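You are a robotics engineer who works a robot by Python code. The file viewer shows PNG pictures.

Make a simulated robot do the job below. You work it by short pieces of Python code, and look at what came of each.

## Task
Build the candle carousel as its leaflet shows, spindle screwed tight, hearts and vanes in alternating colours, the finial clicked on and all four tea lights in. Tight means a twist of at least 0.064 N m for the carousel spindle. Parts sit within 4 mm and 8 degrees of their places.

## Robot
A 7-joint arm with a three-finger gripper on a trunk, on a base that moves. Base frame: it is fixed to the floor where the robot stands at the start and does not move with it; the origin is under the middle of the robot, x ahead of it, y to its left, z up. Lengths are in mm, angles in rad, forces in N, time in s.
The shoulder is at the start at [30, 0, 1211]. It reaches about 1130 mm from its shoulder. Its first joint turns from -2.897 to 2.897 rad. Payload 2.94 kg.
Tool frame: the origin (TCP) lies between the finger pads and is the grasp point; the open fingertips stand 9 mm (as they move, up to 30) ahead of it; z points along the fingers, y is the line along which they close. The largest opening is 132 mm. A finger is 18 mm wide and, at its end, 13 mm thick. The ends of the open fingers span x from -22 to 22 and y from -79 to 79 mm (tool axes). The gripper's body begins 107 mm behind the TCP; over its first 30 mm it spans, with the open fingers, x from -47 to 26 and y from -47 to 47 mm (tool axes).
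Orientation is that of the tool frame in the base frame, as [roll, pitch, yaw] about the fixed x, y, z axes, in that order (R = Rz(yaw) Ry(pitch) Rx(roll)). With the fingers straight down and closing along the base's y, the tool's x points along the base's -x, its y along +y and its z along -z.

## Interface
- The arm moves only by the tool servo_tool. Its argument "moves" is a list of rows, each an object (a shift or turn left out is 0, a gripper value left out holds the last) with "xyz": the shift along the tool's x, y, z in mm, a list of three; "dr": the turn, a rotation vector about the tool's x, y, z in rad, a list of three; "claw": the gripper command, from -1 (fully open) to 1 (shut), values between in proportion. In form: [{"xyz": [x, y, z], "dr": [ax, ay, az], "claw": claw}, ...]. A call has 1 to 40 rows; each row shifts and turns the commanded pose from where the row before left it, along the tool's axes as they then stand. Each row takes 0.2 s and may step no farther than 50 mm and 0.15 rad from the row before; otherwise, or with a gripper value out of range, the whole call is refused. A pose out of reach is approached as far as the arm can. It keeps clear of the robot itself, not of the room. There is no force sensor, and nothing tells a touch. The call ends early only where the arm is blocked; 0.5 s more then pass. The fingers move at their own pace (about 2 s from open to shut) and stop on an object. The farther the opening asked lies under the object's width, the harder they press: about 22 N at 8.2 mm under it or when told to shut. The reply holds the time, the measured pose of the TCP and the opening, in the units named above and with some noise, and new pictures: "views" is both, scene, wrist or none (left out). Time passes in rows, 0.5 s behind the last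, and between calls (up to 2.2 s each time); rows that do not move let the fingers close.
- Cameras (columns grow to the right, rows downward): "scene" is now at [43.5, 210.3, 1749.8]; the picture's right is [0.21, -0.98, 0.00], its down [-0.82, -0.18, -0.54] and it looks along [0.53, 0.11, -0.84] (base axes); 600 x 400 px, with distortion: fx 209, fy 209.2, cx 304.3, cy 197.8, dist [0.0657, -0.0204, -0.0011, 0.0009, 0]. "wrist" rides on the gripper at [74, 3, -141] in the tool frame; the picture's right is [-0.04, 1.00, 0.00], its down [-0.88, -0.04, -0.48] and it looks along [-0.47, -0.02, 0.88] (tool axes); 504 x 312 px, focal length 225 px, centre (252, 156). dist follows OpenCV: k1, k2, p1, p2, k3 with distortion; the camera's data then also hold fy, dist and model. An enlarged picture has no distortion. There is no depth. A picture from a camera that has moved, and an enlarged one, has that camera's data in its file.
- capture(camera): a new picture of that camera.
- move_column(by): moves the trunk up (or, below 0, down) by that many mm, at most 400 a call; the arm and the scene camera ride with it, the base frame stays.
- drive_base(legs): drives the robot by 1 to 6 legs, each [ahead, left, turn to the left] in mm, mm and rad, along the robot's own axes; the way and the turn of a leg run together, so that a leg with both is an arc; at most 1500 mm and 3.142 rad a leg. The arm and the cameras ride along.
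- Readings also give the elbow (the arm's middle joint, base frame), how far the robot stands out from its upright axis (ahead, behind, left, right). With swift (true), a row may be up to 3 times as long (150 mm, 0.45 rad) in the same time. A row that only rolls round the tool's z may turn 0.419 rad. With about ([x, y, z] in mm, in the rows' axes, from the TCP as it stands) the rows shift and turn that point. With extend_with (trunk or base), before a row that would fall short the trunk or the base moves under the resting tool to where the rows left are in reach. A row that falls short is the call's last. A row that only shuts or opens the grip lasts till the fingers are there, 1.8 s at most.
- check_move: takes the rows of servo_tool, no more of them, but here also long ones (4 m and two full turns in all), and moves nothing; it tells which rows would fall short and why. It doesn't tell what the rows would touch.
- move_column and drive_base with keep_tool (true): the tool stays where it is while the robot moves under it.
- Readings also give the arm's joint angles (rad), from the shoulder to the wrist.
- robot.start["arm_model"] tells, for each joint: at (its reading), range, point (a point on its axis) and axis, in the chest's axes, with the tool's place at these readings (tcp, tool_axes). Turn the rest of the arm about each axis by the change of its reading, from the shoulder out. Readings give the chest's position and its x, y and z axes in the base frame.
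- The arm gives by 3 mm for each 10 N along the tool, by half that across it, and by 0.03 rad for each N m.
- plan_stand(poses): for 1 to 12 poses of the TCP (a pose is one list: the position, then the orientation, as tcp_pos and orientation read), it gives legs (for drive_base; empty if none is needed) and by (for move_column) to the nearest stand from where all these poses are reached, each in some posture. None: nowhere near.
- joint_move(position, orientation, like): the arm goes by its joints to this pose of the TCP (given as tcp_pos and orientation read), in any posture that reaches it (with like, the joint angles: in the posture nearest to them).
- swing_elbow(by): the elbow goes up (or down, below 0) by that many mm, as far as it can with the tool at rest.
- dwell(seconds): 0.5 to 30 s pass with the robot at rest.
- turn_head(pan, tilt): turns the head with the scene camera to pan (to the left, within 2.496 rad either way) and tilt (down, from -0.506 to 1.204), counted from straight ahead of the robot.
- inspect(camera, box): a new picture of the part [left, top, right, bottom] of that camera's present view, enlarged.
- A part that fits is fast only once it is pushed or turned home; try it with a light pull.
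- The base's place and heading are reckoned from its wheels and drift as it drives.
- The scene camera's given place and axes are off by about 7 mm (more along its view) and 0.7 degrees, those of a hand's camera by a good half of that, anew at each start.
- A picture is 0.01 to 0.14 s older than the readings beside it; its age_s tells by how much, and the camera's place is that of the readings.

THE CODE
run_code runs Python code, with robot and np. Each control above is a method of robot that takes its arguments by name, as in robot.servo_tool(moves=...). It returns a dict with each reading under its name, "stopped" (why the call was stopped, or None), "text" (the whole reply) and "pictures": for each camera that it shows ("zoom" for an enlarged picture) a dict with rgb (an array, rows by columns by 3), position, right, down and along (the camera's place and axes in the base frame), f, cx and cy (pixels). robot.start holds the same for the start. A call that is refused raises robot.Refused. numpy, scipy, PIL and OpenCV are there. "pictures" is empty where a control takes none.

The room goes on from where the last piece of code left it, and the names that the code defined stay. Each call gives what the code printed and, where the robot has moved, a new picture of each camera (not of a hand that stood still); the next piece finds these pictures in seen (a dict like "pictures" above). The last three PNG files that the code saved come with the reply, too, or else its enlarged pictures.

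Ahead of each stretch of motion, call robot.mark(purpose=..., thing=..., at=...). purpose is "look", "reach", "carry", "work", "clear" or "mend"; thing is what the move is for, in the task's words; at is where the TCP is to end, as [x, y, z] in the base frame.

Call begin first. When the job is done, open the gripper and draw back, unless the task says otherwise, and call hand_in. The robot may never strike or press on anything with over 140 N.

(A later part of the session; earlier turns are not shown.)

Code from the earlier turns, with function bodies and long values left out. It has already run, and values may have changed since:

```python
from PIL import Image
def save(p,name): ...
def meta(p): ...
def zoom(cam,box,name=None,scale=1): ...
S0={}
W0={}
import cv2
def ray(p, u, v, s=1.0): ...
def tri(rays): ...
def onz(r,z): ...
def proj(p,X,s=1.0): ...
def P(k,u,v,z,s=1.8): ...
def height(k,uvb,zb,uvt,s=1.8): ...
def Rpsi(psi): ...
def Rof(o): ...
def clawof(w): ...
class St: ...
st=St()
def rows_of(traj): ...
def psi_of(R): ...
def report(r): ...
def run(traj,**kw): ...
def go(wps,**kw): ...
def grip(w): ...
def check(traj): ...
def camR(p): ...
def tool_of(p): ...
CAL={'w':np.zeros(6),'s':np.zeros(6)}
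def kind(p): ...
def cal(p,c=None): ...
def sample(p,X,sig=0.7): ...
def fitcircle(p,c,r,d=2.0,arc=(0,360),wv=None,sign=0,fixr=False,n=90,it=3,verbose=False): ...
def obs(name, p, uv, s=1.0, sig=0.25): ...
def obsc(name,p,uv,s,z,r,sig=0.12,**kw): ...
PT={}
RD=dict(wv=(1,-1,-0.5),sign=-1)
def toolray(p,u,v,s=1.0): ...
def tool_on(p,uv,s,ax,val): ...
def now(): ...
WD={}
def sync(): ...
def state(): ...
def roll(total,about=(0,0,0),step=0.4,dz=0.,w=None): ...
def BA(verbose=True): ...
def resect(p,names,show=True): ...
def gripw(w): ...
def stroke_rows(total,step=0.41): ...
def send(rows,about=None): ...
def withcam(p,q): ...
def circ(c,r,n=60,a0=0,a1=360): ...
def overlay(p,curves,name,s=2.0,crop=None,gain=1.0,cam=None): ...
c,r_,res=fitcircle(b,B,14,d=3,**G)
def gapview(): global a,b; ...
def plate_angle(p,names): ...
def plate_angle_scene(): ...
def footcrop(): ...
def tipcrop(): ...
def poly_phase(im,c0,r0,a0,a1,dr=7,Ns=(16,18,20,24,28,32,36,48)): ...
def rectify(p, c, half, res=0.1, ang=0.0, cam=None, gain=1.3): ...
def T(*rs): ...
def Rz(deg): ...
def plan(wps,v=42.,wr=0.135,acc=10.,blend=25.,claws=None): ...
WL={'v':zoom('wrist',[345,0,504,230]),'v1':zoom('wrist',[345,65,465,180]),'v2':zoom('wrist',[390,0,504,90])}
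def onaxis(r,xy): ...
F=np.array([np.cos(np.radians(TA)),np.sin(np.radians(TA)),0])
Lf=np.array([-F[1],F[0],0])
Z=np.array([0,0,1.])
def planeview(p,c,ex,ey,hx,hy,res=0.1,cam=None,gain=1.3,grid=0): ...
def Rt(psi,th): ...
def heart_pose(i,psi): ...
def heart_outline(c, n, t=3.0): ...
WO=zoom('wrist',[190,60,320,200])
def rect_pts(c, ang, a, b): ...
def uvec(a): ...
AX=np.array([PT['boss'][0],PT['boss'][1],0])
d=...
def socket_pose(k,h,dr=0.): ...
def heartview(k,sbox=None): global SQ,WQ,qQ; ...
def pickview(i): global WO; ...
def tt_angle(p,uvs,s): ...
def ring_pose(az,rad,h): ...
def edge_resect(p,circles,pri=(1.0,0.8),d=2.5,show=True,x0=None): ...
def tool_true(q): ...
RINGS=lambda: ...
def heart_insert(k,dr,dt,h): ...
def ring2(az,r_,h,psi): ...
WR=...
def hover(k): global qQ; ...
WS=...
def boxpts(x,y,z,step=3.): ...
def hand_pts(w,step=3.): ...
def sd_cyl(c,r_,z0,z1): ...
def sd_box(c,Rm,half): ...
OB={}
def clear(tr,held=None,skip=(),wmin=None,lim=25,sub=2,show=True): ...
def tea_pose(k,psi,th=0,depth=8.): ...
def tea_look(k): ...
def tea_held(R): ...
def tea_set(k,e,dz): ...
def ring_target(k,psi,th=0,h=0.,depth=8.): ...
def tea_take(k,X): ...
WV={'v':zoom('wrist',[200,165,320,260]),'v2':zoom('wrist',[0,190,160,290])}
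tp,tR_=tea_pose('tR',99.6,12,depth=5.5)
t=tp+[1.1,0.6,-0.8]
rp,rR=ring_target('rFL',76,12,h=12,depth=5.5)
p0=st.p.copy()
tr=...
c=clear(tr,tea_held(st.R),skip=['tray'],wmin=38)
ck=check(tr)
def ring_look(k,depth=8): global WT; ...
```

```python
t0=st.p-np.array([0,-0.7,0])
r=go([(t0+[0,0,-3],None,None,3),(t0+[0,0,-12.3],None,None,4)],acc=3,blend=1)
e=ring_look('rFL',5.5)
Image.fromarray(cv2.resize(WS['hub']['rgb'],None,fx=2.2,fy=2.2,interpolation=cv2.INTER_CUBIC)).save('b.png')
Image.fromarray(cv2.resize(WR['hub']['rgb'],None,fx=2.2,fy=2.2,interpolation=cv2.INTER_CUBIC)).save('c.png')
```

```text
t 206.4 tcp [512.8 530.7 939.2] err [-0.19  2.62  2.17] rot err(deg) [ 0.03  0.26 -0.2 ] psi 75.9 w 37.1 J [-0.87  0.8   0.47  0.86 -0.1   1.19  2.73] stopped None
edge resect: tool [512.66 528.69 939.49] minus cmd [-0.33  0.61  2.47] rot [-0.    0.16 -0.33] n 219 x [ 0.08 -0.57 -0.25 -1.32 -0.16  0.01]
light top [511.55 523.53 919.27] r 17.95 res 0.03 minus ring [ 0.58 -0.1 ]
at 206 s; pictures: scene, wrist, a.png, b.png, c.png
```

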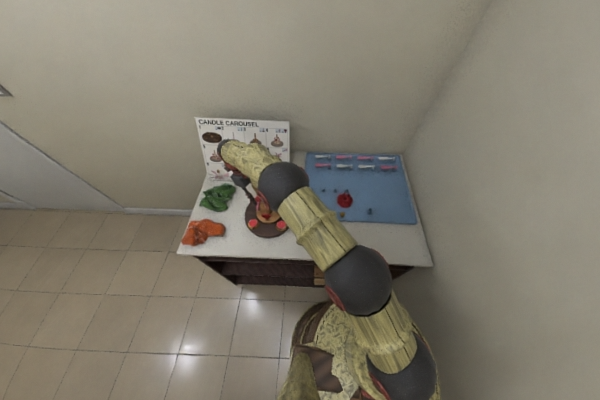

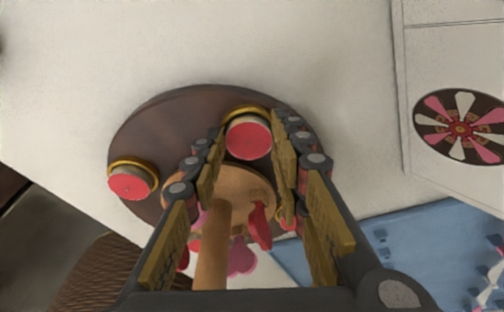

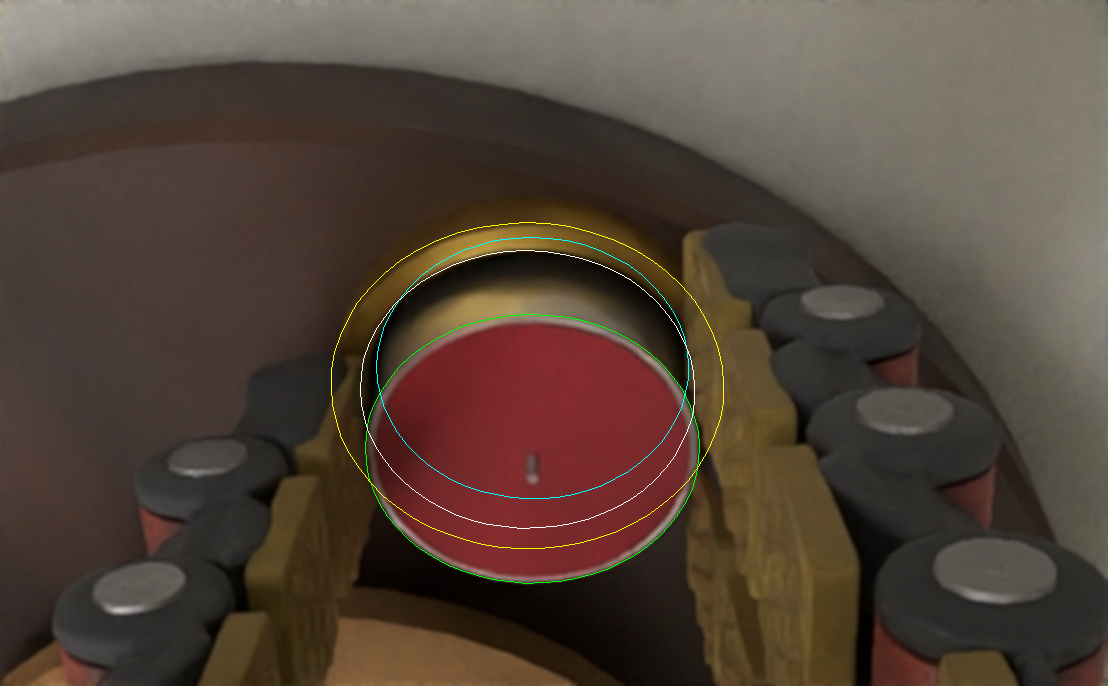

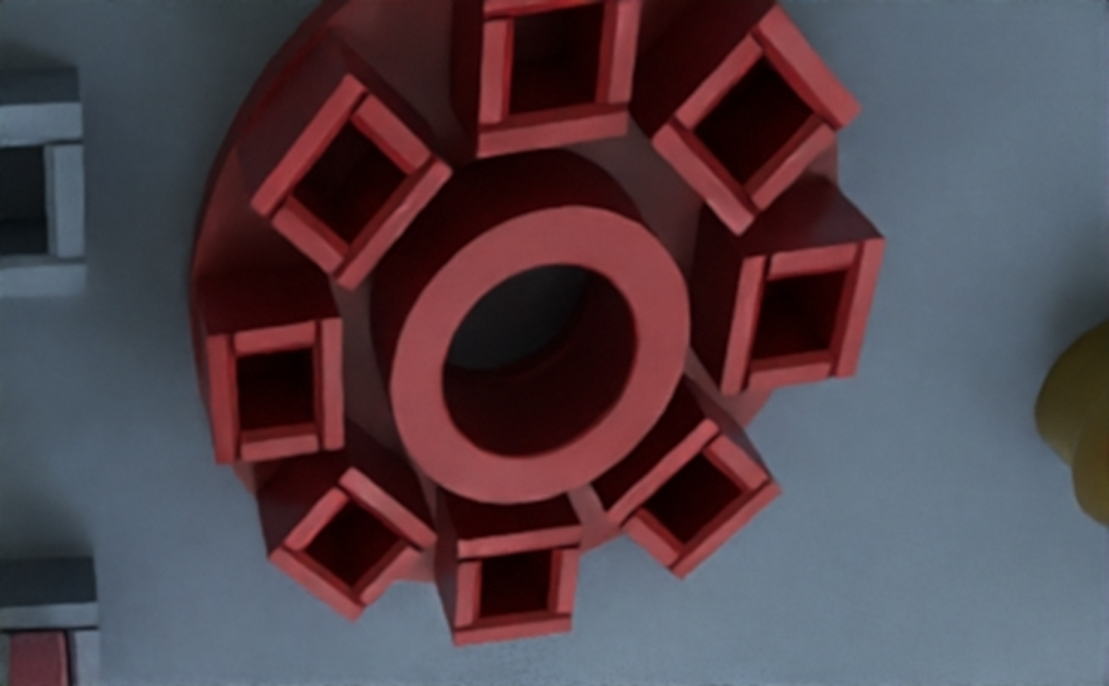

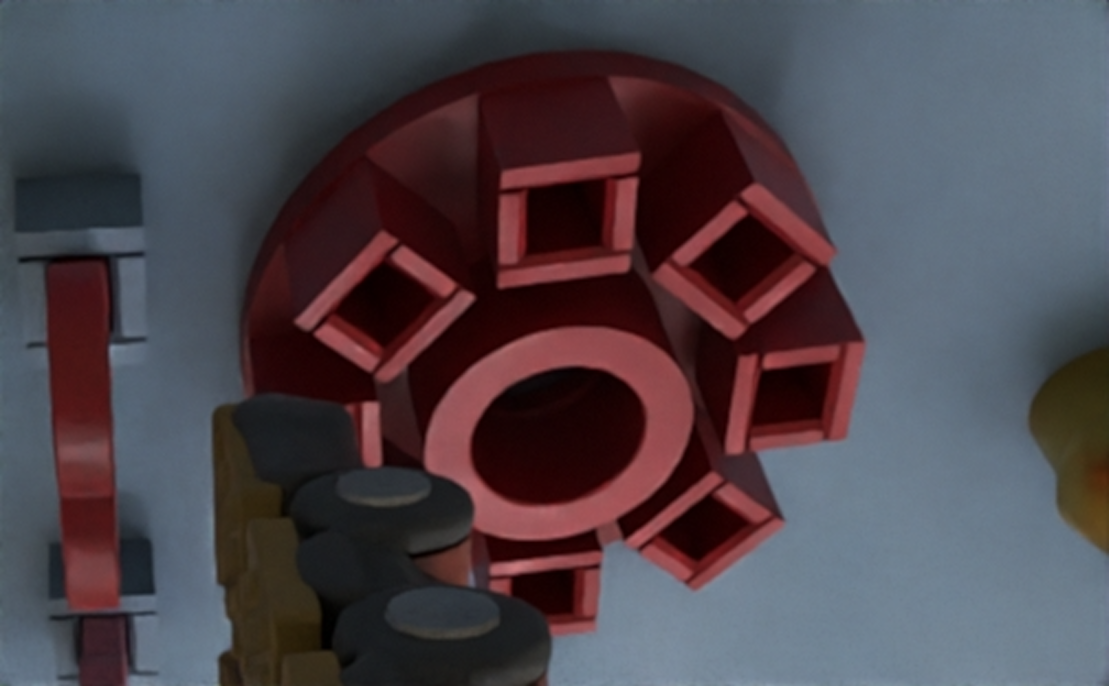

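```python
HB=PT['hub']
for nm,p in [('WS',WS['hub']),('WR',WR['hub']),('WR2',WR['hub2']),('S0',S0['hub'])]:
    print(nm,fitcircle(p,HB,10.35,d=2,wv=(1,0,0),sign=1),fitcircle(p,HB,16.2,d=2,wv=(1,0,0),sign=-1))
def hubcirc(): return [(HB,10.35,dict(wv=(1,0,0),sign=1)),(HB,16.2,dict(wv=(1,0,0),sign=-1))]
TEA=lambda ks:[(PT[k],18.05,RD) for k in ks]
qS=edge_resect(WS['wide'],hubcirc()+TEA(['tM','tFL','tNL']),show=False); qR=edge_resect(WR['wide'],hubcirc()+TEA(['tM','tNL']),show=False)
print(qS['position']-cal(WS['wide'])['position'],qR['position']-cal(WR['wide'])['position'])
cS=withcam(WS['hub'],qS); cR=withcam(WR['hub'],qR)
for a,b,s0 in [((885,238),(864,342),(659,371)),((856,377),(846,440),(605,372)),((251,206),(294,321),None),((781,491),(784,520),None),((861,108),(836,254),None)]:
    X,e=tri([ray(cS,*a,2.2),ray(cR,*b,2.2)]); print(X,e,np.hypot(*(X-HB)[:2]))
ims=[planeview(p,[HB[0],HB[1],z],-Lf,F,42,42,0.15,cam=q,grid=0,gain=1.6) for z in (909.1,) for p,q in [(WS['hub'],qS),(WR['hub'],qR),(S0['hub'],None)]]
Image.fromarray(np.hstack(ims)).save('a.png')
```

```text
WS (array([606.43, 120.42, 909.1 ]), np.float64(10.486603054366768), np.float64(0.03888114456525571)) (array([606.44, 120.45, 909.1 ]), np.float64(16.01745370320002), np.float64(0.03315527673159124))
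WR (array([605.4 , 121.07, 909.1 ]), np.float64(10.549912854020944), np.float64(0.05411232456096826)) (array([605.41, 121.19, 909.1 ]), np.float64(16.181161597374953), np.float64(0.057499900711150076))
WR2 (array([604.6 , 119.48, 909.1 ]), np.float64(10.465739040373448), np.float64(0.06604005461639773)) (array([604.57, 119.59, 909.1 ]), np.float64(16.09693985530393), np.float64(0.03646281836558707))
S0 (array([604.83, 119.87, 909.1 ]), np.float64(10.365856892289854), np.float64(0.07720474449314896)) (array([605.07, 119.78, 909.1 ]), np.float64(16.005930681469586), np.float64(0.06492265377710815))
[-1.24 -0.82  0.42] [-0.76 -0.58 -0.75]
[572.75 103.35 907.89] [0.0, 0.0] 36.21332954762154
[568.32 117.67 907.33] [0.0, 0.0] 36.78932873833852
[639.34 108.62 906.63] [0.13, 0.13] 36.03857405458014
[569.62 132.28 905.51] [0.03, 0.03] 37.59687399361562
[581.56  92.06 908.69] [0.06, 0.06] 36.28793323316701
at 206 s; pictures: a.png
```

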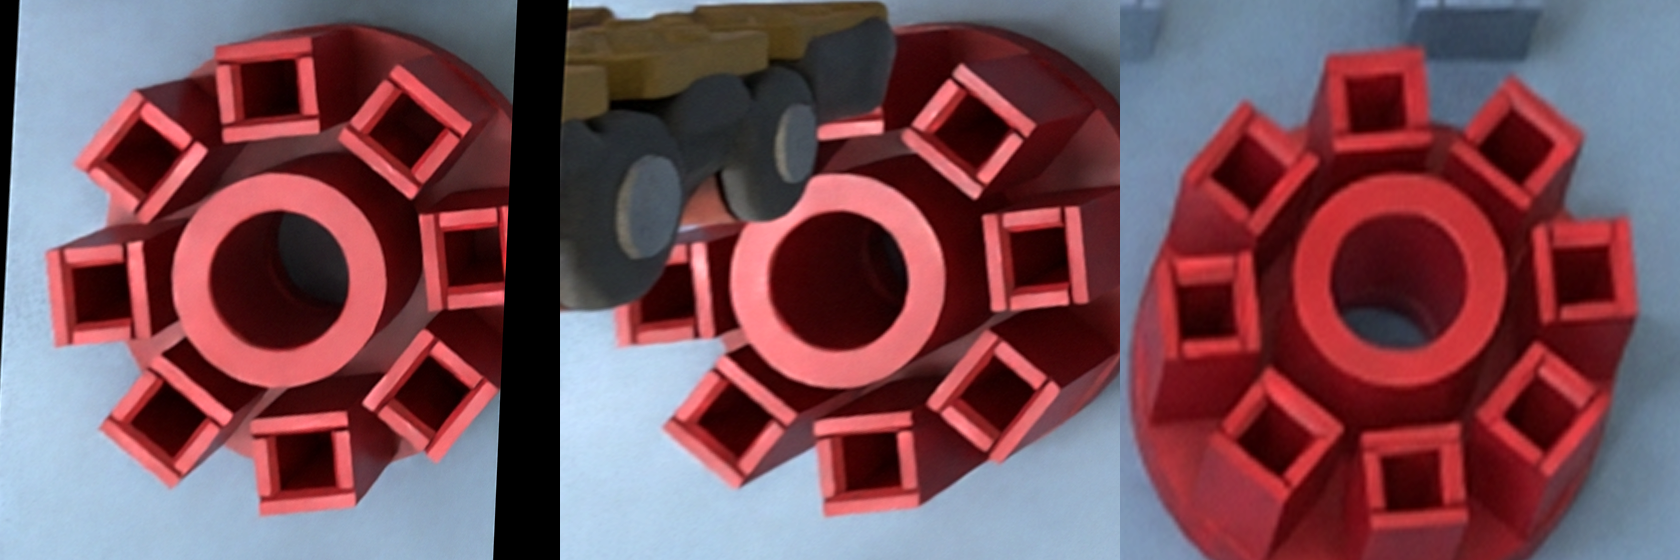

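```python
print('w37',tool_on(WT,(686,234),2.2,0,22),tool_on(WT,(364,357),2.2,0,9))
print('w26',tool_on(WO,(678,340),2.2,0,22),tool_on(WO,(392,491),2.2,0,9))
print('w6',tool_on(WQ,(590,535),2.2,0,22))
print('w10',tool_on(WD['g'],(576,148),2.2,0,22),tool_on(WD['g'],(504,245),2.2,0,9))
print('w132',tool_on(W0['all'],(689,229),2,0,22),tool_on(W0['all'],(310,281),2,0,9))
def up(p,s=2.2,g=1.3): return cv2.resize(np.clip(p['rgb']*g,0,255).astype(np.uint8),None,fx=s,fy=s,interpolation=cv2.INTER_CUBIC)
Image.fromarray(up(WR['v1'])).save('a.png'); Image.fromarray(up(WV['v'])).save('b.png'); Image.fromarray(up(WL['v1'])).save('c.png')
```

```text
w37 [22.   18.47 28.62] [  9.   -18.86  29.25]
w26 [22.   13.29 28.02] [  9.   -13.32  28.08]
w6 [22.    2.8  26.18]
w10 [22.    5.16 26.19] [ 9.   -5.24 25.85]
w132 [22.   66.69  8.78] [  9.   -66.8    8.71]
at 206 s; pictures: a.png, b.png, c.png
```

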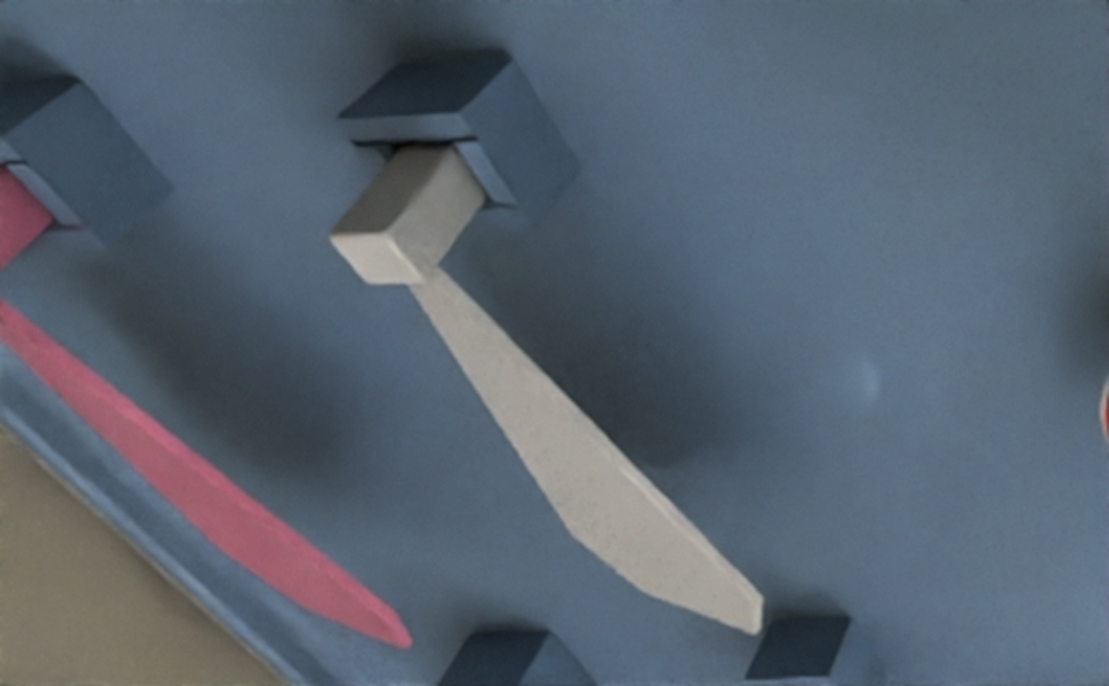

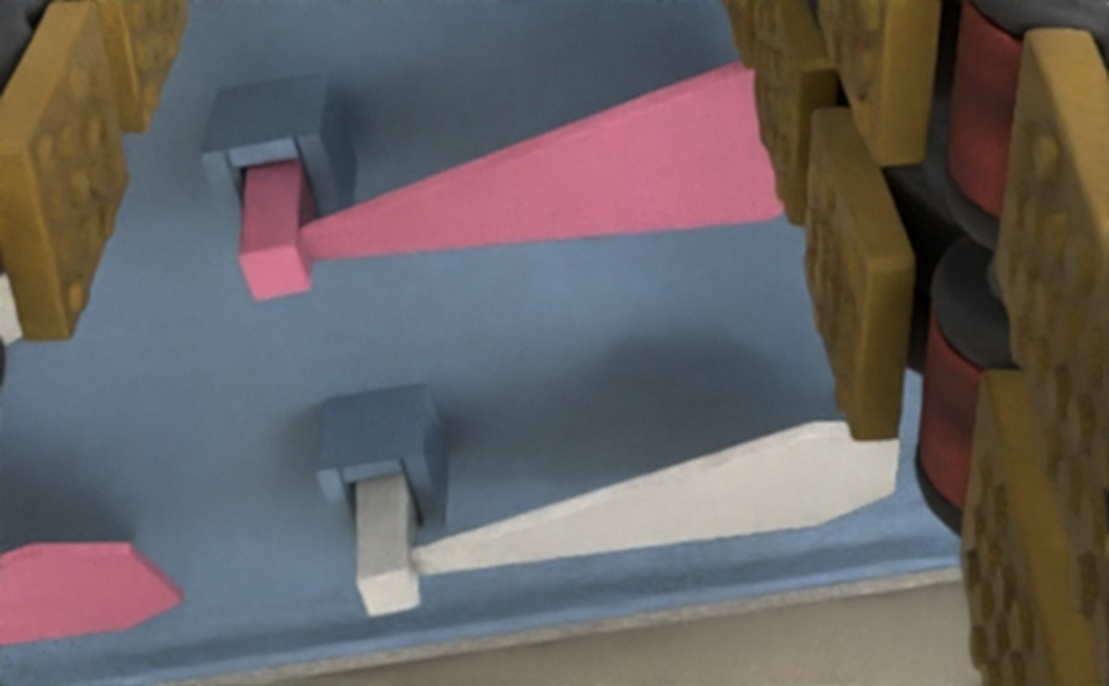

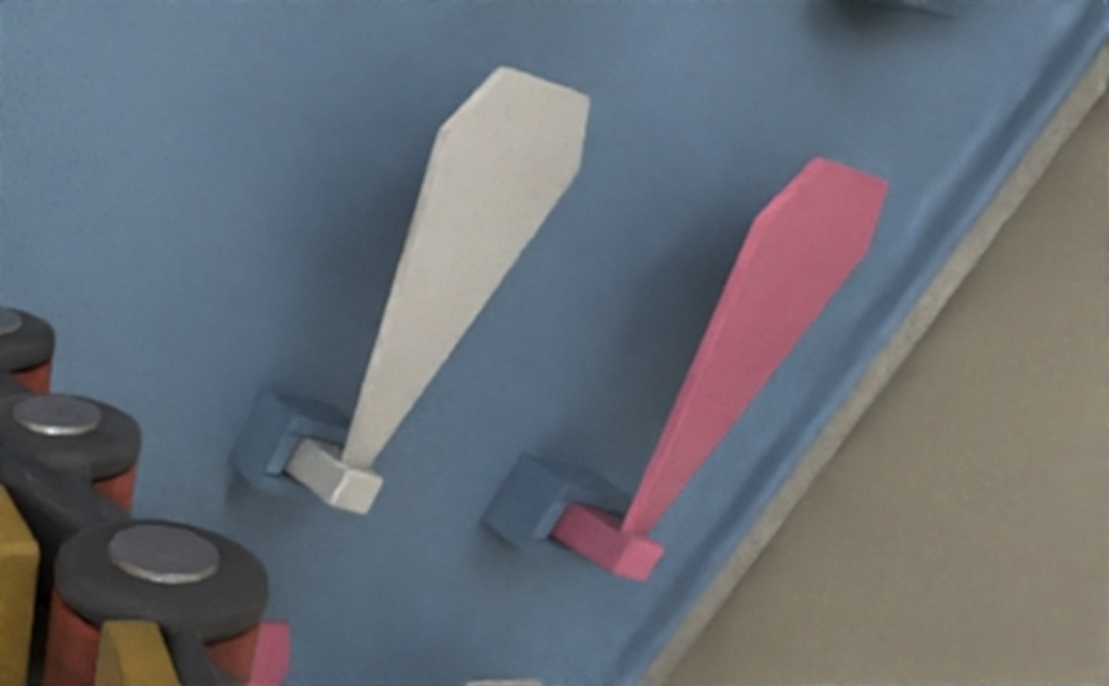

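```python
def tipz(w): return float(np.interp(w,[0,8,26,37,52,70,88,100,132],[25,26.1,28.1,29.2,30,29.2,26.7,24,8.8]))
cRv=withcam(WR['v1'],qR); cL=cal(WL['v1']); c0=cal(S0['v2'])
pts={'top F+L-':((331,237),(367,512),(459,353)),'top F-L-':((388,234),(334,503),(461,367)),'top F-L+':((425,282),(349,468),(428,367)),'top F+L+':((366,283),(382,477),(428,353)),
'root near':((438,267),(345,460),(425,384)),'root far':(None,(370,468),(427,366)),'wide near':(None,(444,130),(188,414)),'wide far':((572,533),(582,168),(165,344)),'tip near':((757,632),(505,68),(134,402)),'tip far':((640,591),(590,96),(122,356)),
'hold F-L-':((472,135),None,(470,438)),'hold F+L-':((339,118),None,None),'hold base F-L-':((510,52),None,(458,475)),'hold base F-L+':((579,170),None,(389,473))}
for k,v in pts.items():
    rs=[ray(c,*uv,s) for c,uv,s in zip((cRv,cL,c0),v,(2.2,2.2,1.8)) if uv]
    if len(rs)>1:
        X,e=tri(rs); print('%-14s F %.2f L %.2f z %.2f'%(k,X@F,X@Lf,X[2]),e)
for k in ['vF0','vF1','vF2','vF3','vB0','vB1','vB2','vB3']: print(k,PT[k]@F,PT[k]@Lf,PT[k][2])
```

```text
top F+L-       F 722.26 L -94.05 z 1040.05 [10.79, 15.55, 5.26]
top F-L-       F 719.41 L -94.24 z 1039.67 [10.11, 15.43, 5.85]
top F-L+       F 721.97 L -90.25 z 1036.27 [9.74, 15.19, 5.6]
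top F+L+       F 724.85 L -90.25 z 1036.74 [10.35, 15.26, 5.04]
root near      F 721.64 L -90.18 z 1034.02 [8.85, 16.08, 7.51]
root far       F 829.46 L -137.08 z 908.59 [1.0, 1.0]
wide near      F 804.05 L -72.61 z 916.59 [0.77, 0.77]
wide far       F 752.09 L -52.46 z 1005.34 [10.03, 18.97, 10.46]
tip near       F 738.47 L -44.80 z 1005.81 [8.22, 19.59, 12.62]
tip far        F 751.81 L -44.47 z 1001.94 [9.59, 19.7, 11.59]
hold F-L-      F 701.27 L -96.19 z 1034.36 [3.64, 3.64]
hold base F-L- F 702.07 L -96.01 z 1025.04 [6.21, 6.21]
hold base F-L+ F 710.90 L -85.28 z 1013.92 [5.78, 5.78]
vF0 820.1330459520419 91.55330383667088 921.0825604317434
vF1 821.6693755668134 -23.719914059522768 918.9297548928305
vF2 822.0144482280032 -138.38428145304553 918.7178597453209
vF3 821.278119077542 -253.02342399525386 919.4740311189693
vB0 883.210371562206 90.8971165364206 919.3586848331906
vB1 884.0190371063175 -23.909858620637475 918.772350779002
vB2 883.4360269222631 -138.414707979707 918.9145426836208
vB3 883.3679009636751 -253.12563782417908 918.9292008624125
at 206 s; pictures: none, as the robot has not moved
```

```python
cRv2=dict(cRv); cRv2['position']=cRv['position']-Lf*114.6+F*0.2
for k,v in pts.items():
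    rs=[ray(c,*uv,s) for c,uv,s in zip((cRv2,cL,c0),v,(2.2,2.2,1.8)) if uv]
    if len(rs)>1:
        X,e=tri(rs); print('%-14s F %.2f L %.2f z %.2f'%(k,X@F,X@Lf,X[2]),e)
```

```text
top F+L-       F 824.68 L -141.67 z 919.86 [0.54, 1.3, 1.01]
top F-L-       F 818.14 L -141.39 z 919.97 [1.24, 0.7, 0.82]
top F-L+       F 818.33 L -133.82 z 919.18 [0.94, 0.19, 0.76]
top F+L+       F 825.02 L -134.39 z 918.98 [0.1, 0.79, 0.82]
root near      F 818.31 L -133.86 z 915.03 [0.52, 1.23, 0.89]
root far       F 829.46 L -137.08 z 908.59 [1.0, 1.0]
wide near      F 804.05 L -72.61 z 916.59 [0.77, 0.77]
wide far       F 840.45 L -73.53 z 901.90 [0.52, 1.42, 1.03]
tip near       F 809.37 L -60.44 z 914.67 [0.28, 1.02, 0.82]
tip far        F 833.41 L -61.55 z 904.47 [0.11, 0.87, 0.78]
hold F-L-      F 809.07 L -147.16 z 905.28 [0.4, 0.4]
hold base F-L- F 811.79 L -149.65 z 886.91 [0.1, 0.1]
hold base F-L+ F 811.89 L -132.04 z 886.93 [0.1, 0.1]
at 206 s; pictures: none, as the robot has not moved
```

```python
def hand_pts(w,step=3.):
    h=w/2; tz=tipz(w); out=[]
    for (x0,x1),s in [((-9,9),-1),((4,22),1),((-22,-4),1)]:
        out.append(boxpts((x0,x1),(s*h,s*(h+13)),(tz-20,tz),step)); out.append(boxpts((x0-1,x1+1),(s*h,s*(h+21)),(tz-90,tz-19),step))
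        for t in np.linspace(0,1,14): out.append(boxpts((x0,x1),(s*((h+14)*(1-t)+39*t-9),s*((h+14)*(1-t)+39*t+9)),((tz-81)*(1-t)-112*t,)*2,6))
    out+= [boxpts((-27,27),(-47,47),(-172,-107),7),boxpts((-47,-27),(-25,25),(-180,-124),7),boxpts((60,102),(-16,22),(-178,-132),7),boxpts((27,62),(-8,8),(-185,-160),7)]
    a=np.radians(np.arange(0,360,15))
    for z,r_ in [(-180,42),(-200,42),(-220,44),(-240,50),(-268,52),(-295,50)]: out.append(np.stack([r_*np.cos(a),r_*np.sin(a),z+0*a],1))
    return np.vstack(out)
robot.mark(purpose='clear',thing='tea light',at=(st.p+[0,0,45]).tolist())
gripw(52); OB['tFLp']=sd_cyl(PT['rFL'],19,900,921)
HA=15.05; hR=Rpsi(HA+180); hp=HB*[1,1,0]+Z*(895+29.2)-np.array([-0.6,0.8,0.6])
p0=st.p.copy()
tr=plan([(p0+[2,6,42],None,None,20),(np.array([592,470,1000]),Rt(92,8),92),(hp+[0,0,70],hR),(hp+[0,0,30],hR,None,14)],blend=[16,50,25])
c=clear(tr); check(tr); assert min(v[0] for v in c.values())>4
robot.mark(purpose='reach',thing='hub',at=hp.tolist())
r=run(tr)
WX=zoom('wrist',[175,70,325,180]); SO=zoom('scene',[240,180,300,230],'b.png',1.8)
c,r_,res=fitcircle(WX,HB,16.1,d=3,wv=(1,0,0),sign=-1,it=4); print(c,r_,res)
o,d=toolray(WX,*proj(cal(WX),c)); X=onz((st.p+st.R@o,st.R@d),909.1); print('hub in command frame',X,X-hp)
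def hub_curves(c,ang):
    return [(circ(c,10.45),'lime'),(circ(c,16.1),'lime')]+[(rect_pts(c+28*uvec(ang+45*k)-Z*2.3,ang+45*k,14.6,14.6),'cyan') for k in range(8)]
overlay(WX,hub_curves(c,HA),'a.png',s=2.2)
```

```text
t 207.3 tcp [512.1 531.  938.9] err [-0.89  2.92  1.87] rot err(deg) [ 0.03  0.26 -0.2 ] psi 75.9 w 52.5 J [-0.87  0.8   0.47  0.86 -0.1   1.19  2.73] stopped None
rows 26 clearance {'heart0': (2.0, 6), 'plate': (5.0, 0), 'tFLp': (6.0, 1), 'heart1': (9.7, 4), 'disc': (13.1, 0), 'tray': (19.5, 0), 'hub': (20.0, 25)}
every row is in reach
Traceback (most recent call last):
  File "code85", line 16, in <module>
    c=clear(tr); check(tr); assert min(v[0] for v in c.values())>4
                                   ^^^^^^^^^^^^^^^^^^^^^^^^^^^^^^^
AssertionError
at 207 s; pictures: scene, wrist
```

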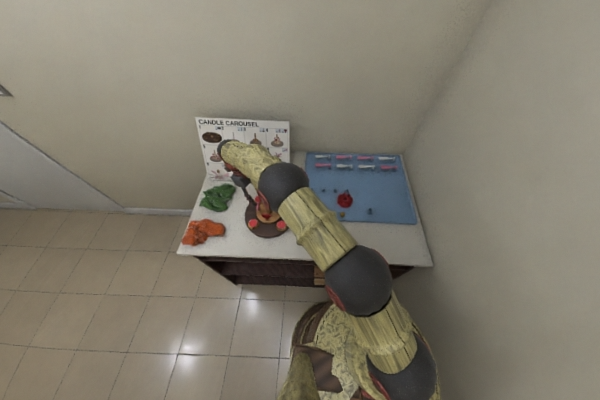

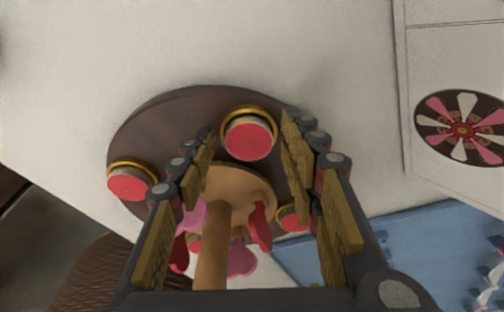

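```python
tr=plan([(p0+[2,6,48],None,None,20),(np.array([595,480,1005]),Rt(88,8)),(hp+[0,0,70],hR,92),(hp+[0,0,30],hR,None,14)],blend=[20,45,25])
c=clear(tr); assert min(v[0] for v in c.values())>4
robot.mark(purpose='reach',thing='hub',at=hp.tolist())
r=run(tr)
WX=zoom('wrist',[175,70,325,180]); SO=zoom('scene',[240,180,300,230],'b.png',1.8)
c,r_,res=fitcircle(WX,HB,16.1,d=3,wv=(1,0,0),sign=-1,it=4); print(c,r_,res)
o,d=toolray(WX,*proj(cal(WX),c)); X=onz((st.p+st.R@o,st.R@d),909.1); print('hub in command frame',X,X-hp)
def hub_curves(c,ang):
    return [(circ(c,10.45),'lime'),(circ(c,16.1),'lime')]+[(rect_pts(c+28*uvec(ang+45*k)-Z*2.3,ang+45*k,14.6,14.6),'cyan') for k in range(8)]
overlay(WX,hub_curves(c,HA),'a.png',s=2.2)
```

```text
rows 27 clearance {'plate': (4.9, 0), 'tFLp': (6.0, 1), 'disc': (13.1, 0), 'heart1': (18.5, 0), 'tray': (19.5, 0), 'hub': (20.0, 26), 'heart0': (20.7, 5)}
t 213.1 tcp [604.9 119.8 955.1] err [-0.75  0.88  1.5 ] rot err(deg) [-0.17  0.07 -0.35] psi 194.7 w 92.3 J [-0.21  0.3   0.7   1.41 -0.    0.72 -0.05] stopped None
[605.57 121.53 909.1 ] 16.137393854337986 0.04752420448891215
hub in command frame [605.62 118.99 909.1 ] [ -0.03   0.07 -14.5 ]
at 213 s; pictures: scene, wrist, b.png, a.png
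```

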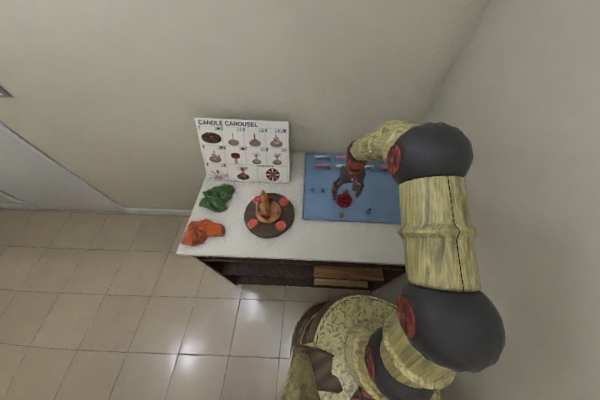

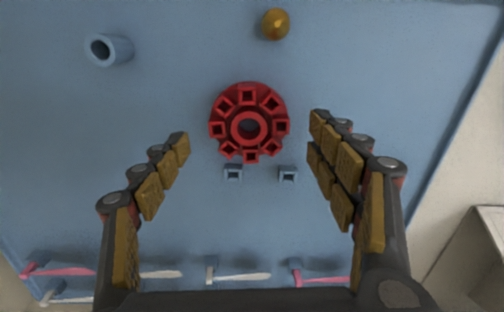

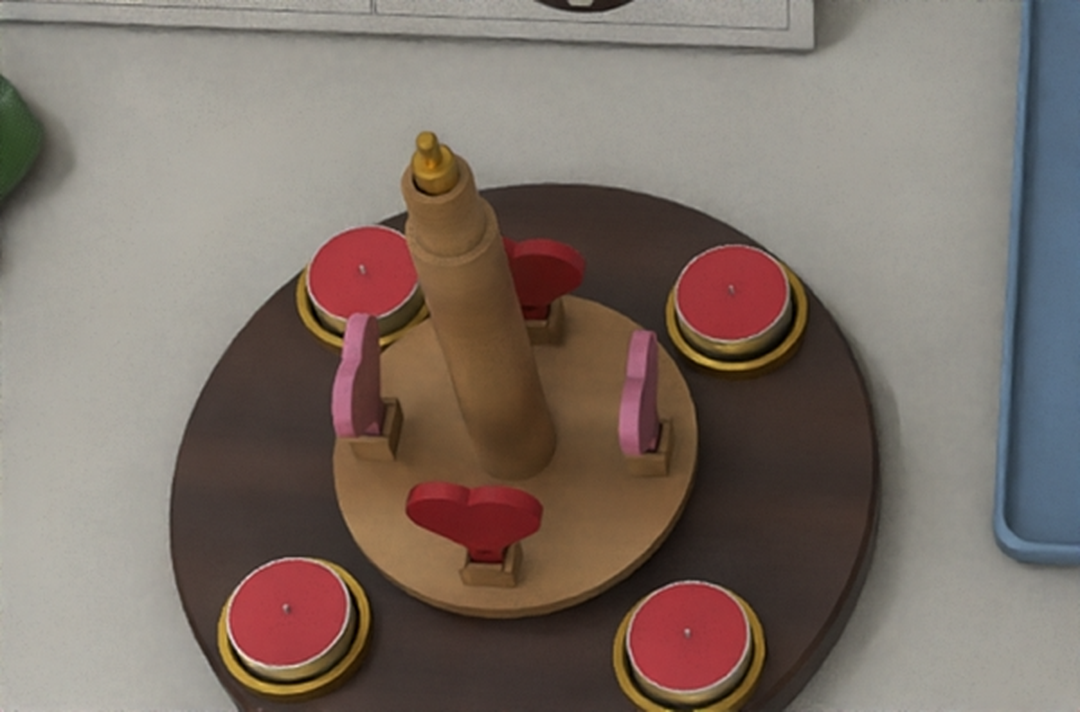

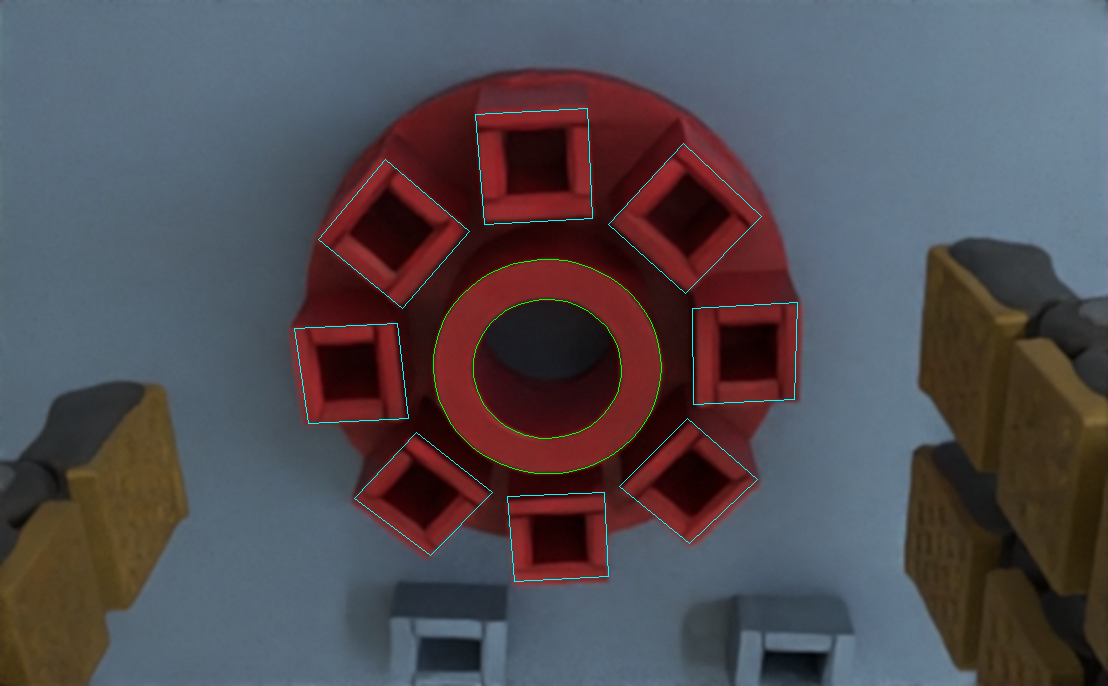

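```python
WX2={'fin':zoom('wrist',[245,2,305,45]),'v':zoom('wrist',[190,245,360,295])}
for uv,z in [((487,585),918),((487,567),929.5),((649,474),918),((373,459),918)]:
    d=onz(ray(cal(SO),*uv,1.8),z)-AX; print(np.hypot(*d[:2]),np.degrees(np.arctan2(d[1],d[0]))%90)
TTA=7.6
tr=plan([(hp,hR,None,10)],acc=5); clear(tr,skip=['hub'],lim=12); tr.append((hp,hR,0.)); r=run(tr); del OB['hub']
WXg=zoom('wrist',[175,80,325,200],'b.png',2)
R2=Rpsi(TTA+180); OFF=np.array([-0.4,1.0,1.0])
tgt=AX+Z*(1076.3+38.2)-OFF
robot.mark(purpose='carry',thing='hub',at=(AX+Z*1087).tolist())
a=np.radians(np.arange(0,360,10)); held=np.vstack([np.stack([rr*np.cos(a),rr*np.sin(a),38.2+0*a],1) for rr in (38,30,20,10.45)])
p0=st.p.copy(); u=(tgt-p0)*[1,1,0]; u/=np.linalg.norm(u)
tr=plan([(p0+[0,0,70],None,None,25),(tgt-u*105+[0,0,42],R2),(tgt+[0,0,36],R2,None,20)],blend=[32,50])
c=clear(tr,held,skip=['tray'],wmin=70); assert min(v[0] for v in c.values())>5
r=run(tr)
r=go([(tgt,R2,None,8)],acc=5)
WY=zoom('wrist',[175,80,325,200]); w=zoom('wrist',[130,0,370,200],'c.png',2); q=edge_resect(w,RINGS())
WY2=zoom('wrist',[222,125,276,160],'a.png',2)
```

```text
49.14301741020272 6.215156175010293
48.4769554781789 8.132232603455577
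44.0571609250626 89.0675865286172
45.7545671623027 17.42806159781331
rows 5 clearance {'tray': (11.8, 4)}
t 215.8 tcp [607.3 120.4 924.9] err [1.65 1.48 1.3 ] rot err(deg) [-0.28  0.04 -0.18] psi 194.9 w 71.8 J [-0.21  0.33  0.75  1.38 -0.01  0.68 -0.05] stopped None
rows 19 clearance {'hh3': (11.7, 0), 'tube': (19.6, 17), 'hh2': (21.8, 1)}
t 220.0 tcp [ 457.4  453.2 1149.6] err [-1.06  0.86  0.1 ] rot err(deg) [-0.28  0.14 -0.  ] psi 187.6 w 71.8 J [-0.81  0.22  0.52  1.3  -0.    1.11  0.68] stopped None
t 221.7 tcp [ 457.3  454.3 1115.3] err [-1.16  1.96  1.8 ] rot err(deg) [-0.28  0.14 -0.  ] psi 187.6 w 71.8 J [-0.81  0.24  0.55  1.31 -0.    1.04  0.68] stopped None
edge resect: tool [ 458.34  454.08 1114.13] minus cmd [-0.12  1.74  0.63] rot [-0.21 -0.01 -0.04] n 324 x [-0.23  0.11 -0.55  0.07  0.84 -0.74]
at 222 s; pictures: scene, wrist, b.png, c.png, a.png
```

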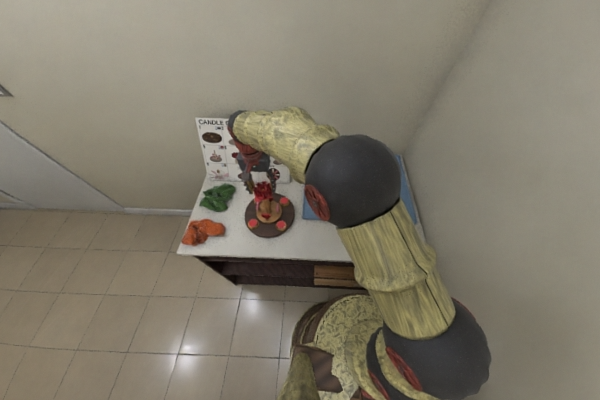

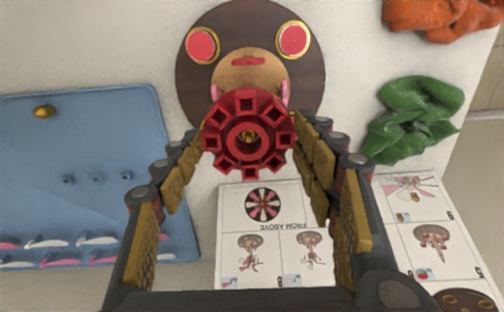

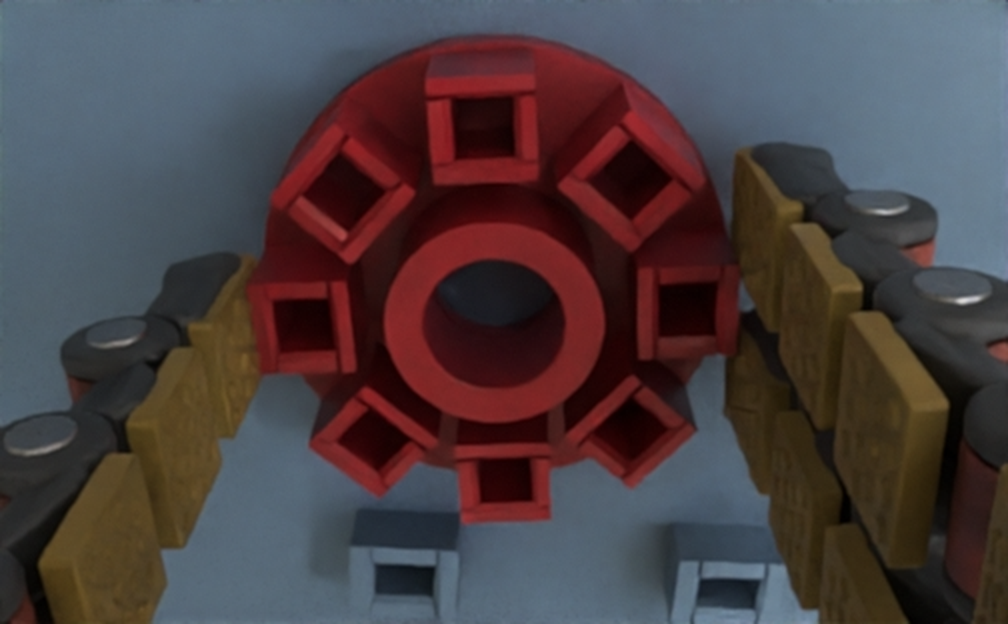

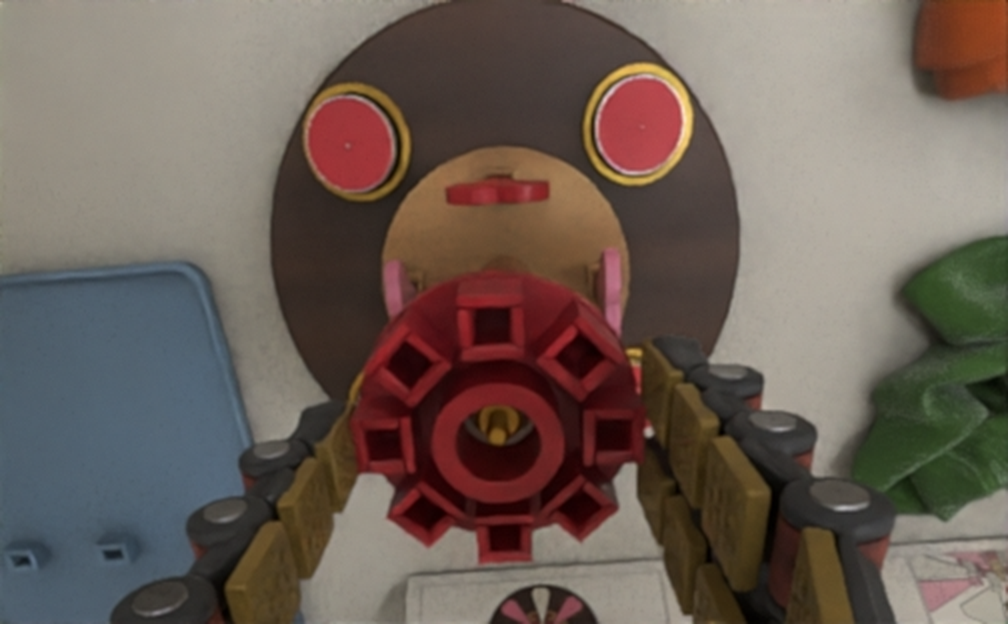

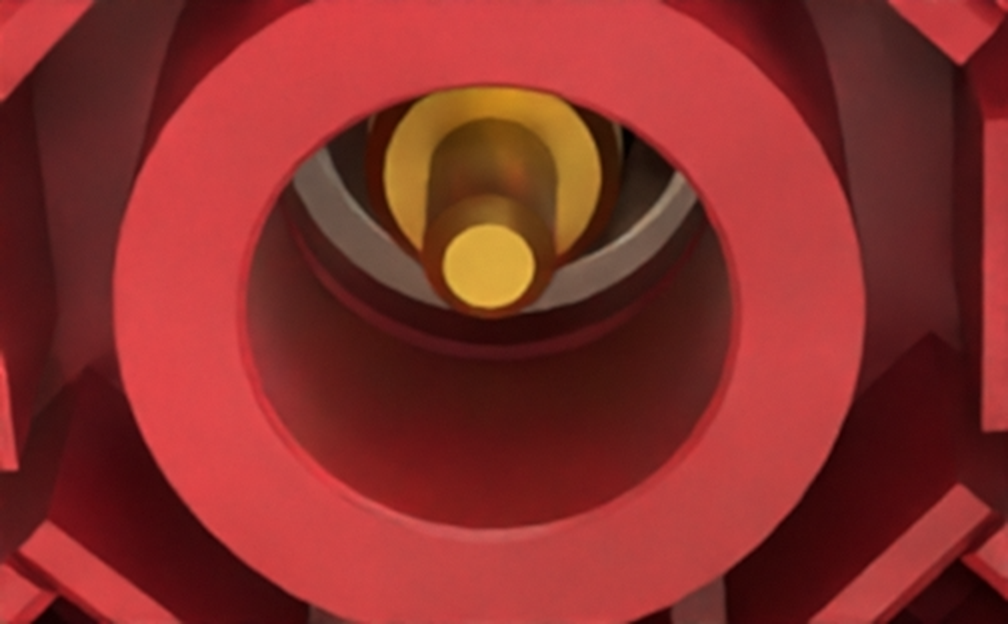

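```python
def fit_cam(p,q,c,r_,**kw):
    # circle fit in picture p, with the resected camera q
    old=CAL['w'].copy(); pp=withcam(p,q); CAL['w']=np.zeros(6)
    try: return fitcircle(pp,c,r_,**kw)
    finally: CAL['w']=old
P_,R_=tool_true(q)
zh=P_[2]-(924.6-909.1)
print('hub top z',zh,fit_cam(WY2,q,AX+Z*zh,16.1,d=2,wv=(1,0,0),sign=-1),fit_cam(WY2,q,AX+Z*zh,10.5,d=1.5,wv=(1,0,0),sign=1))
print('tip',fit_cam(WY2,q,AX+Z*1091.9,2.0,d=0.8,wv=(1,1,0),sign=-1),'shoulder',fit_cam(WY2,q,AX+Z*1081.8,5.1,d=0.8,wv=(1,1,0),sign=-1,arc=(60,130)))
cy=withcam(WY2,q); print('tip',onz(ray(cy,488.5,266,2),1091.9),'shoulder',onz(ray(cy,493,178,2),1081.8))
c=fit_cam(WY2,q,AX+Z*zh,16.1,d=2,wv=(1,0,0),sign=-1)[0]
overlay(WY,hub_curves(c,TTA),'a.png',s=2.2,cam=q,gain=1.4)
```

```text
hub top z 1098.6309692626355 (array([ 457.8 ,  453.87, 1098.63]), np.float64(15.966510040207353), np.float64(0.014314697292959089)) (array([ 457.55,  453.87, 1098.63]), np.float64(10.34648993988162), np.float64(0.0380579876207241))
tip (array([ 458.38,  453.79, 1091.9 ]), np.float64(1.9955310502158918), np.float64(0.006985992771078031)) shoulder (array([ 458.4 ,  453.86, 1081.8 ]), np.float64(4.9422936122786485), np.float64(0.01109340835035555))
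tip [ 458.38  453.8  1091.9 ] shoulder [ 458.49  453.85 1081.8 ]
at 222 s; pictures: a.png
```

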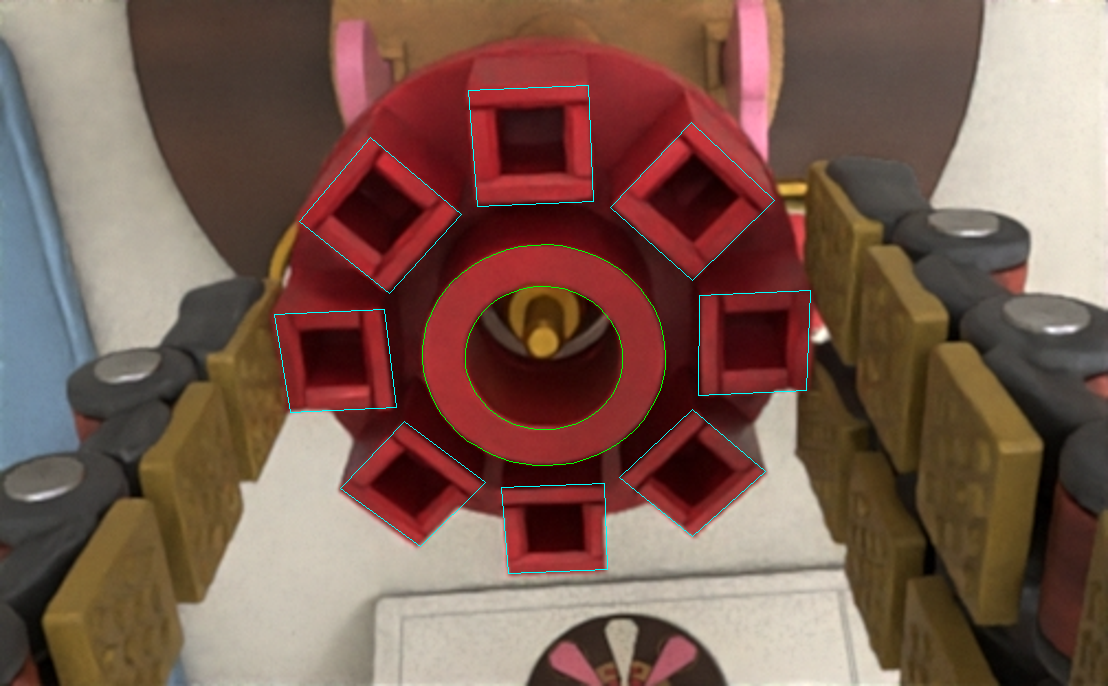

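```python
t0=st.p+[0.55,-0.05,0]
r=go([(t0+[0,0,-6],None,None,2),(t0+[0,0,-28.5],None,None,5)],acc=3,blend=1)
def hub_look(box=(175,80,325,200)):
    global WY,q
    WY=zoom('wrist',list(box)); w=zoom('wrist',[130,0,370,200]); q=edge_resect(w,RINGS()); P_,R_=tool_true(q)
    c,r_,res=fit_cam(WY,q,AX+Z*(P_[2]-15.5),16,d=2,wv=(1,0,0),sign=-1); print('hub',c,r_,res)
    overlay(WY,hub_curves(c,TTA),'a.png',s=2.2,cam=q,gain=1.3)
hub_look(); SO=zoom('scene',[238,172,298,222],'b.png',1.8)
```

```text
t 223.7 tcp [ 459.1  454.2 1087.8] err [0.09 1.91 2.8 ] rot err(deg) [-0.28  0.14 -0.  ] psi 187.6 w 71.8 J [-0.81  0.26  0.57  1.32 -0.    1.    0.68] stopped None
edge resect: tool [ 459.52  454.08 1086.92] minus cmd [0.51 1.79 1.92] rot [-0.26  0.04 -0.08] n 321 x [-0.17 -0.71  0.07 -0.75 -0.04  0.09]
hub [ 458.84  453.72 1071.42] 16.025276586277204 0.04047380884839136
at 224 s; pictures: scene, wrist, a.png, b.png
```

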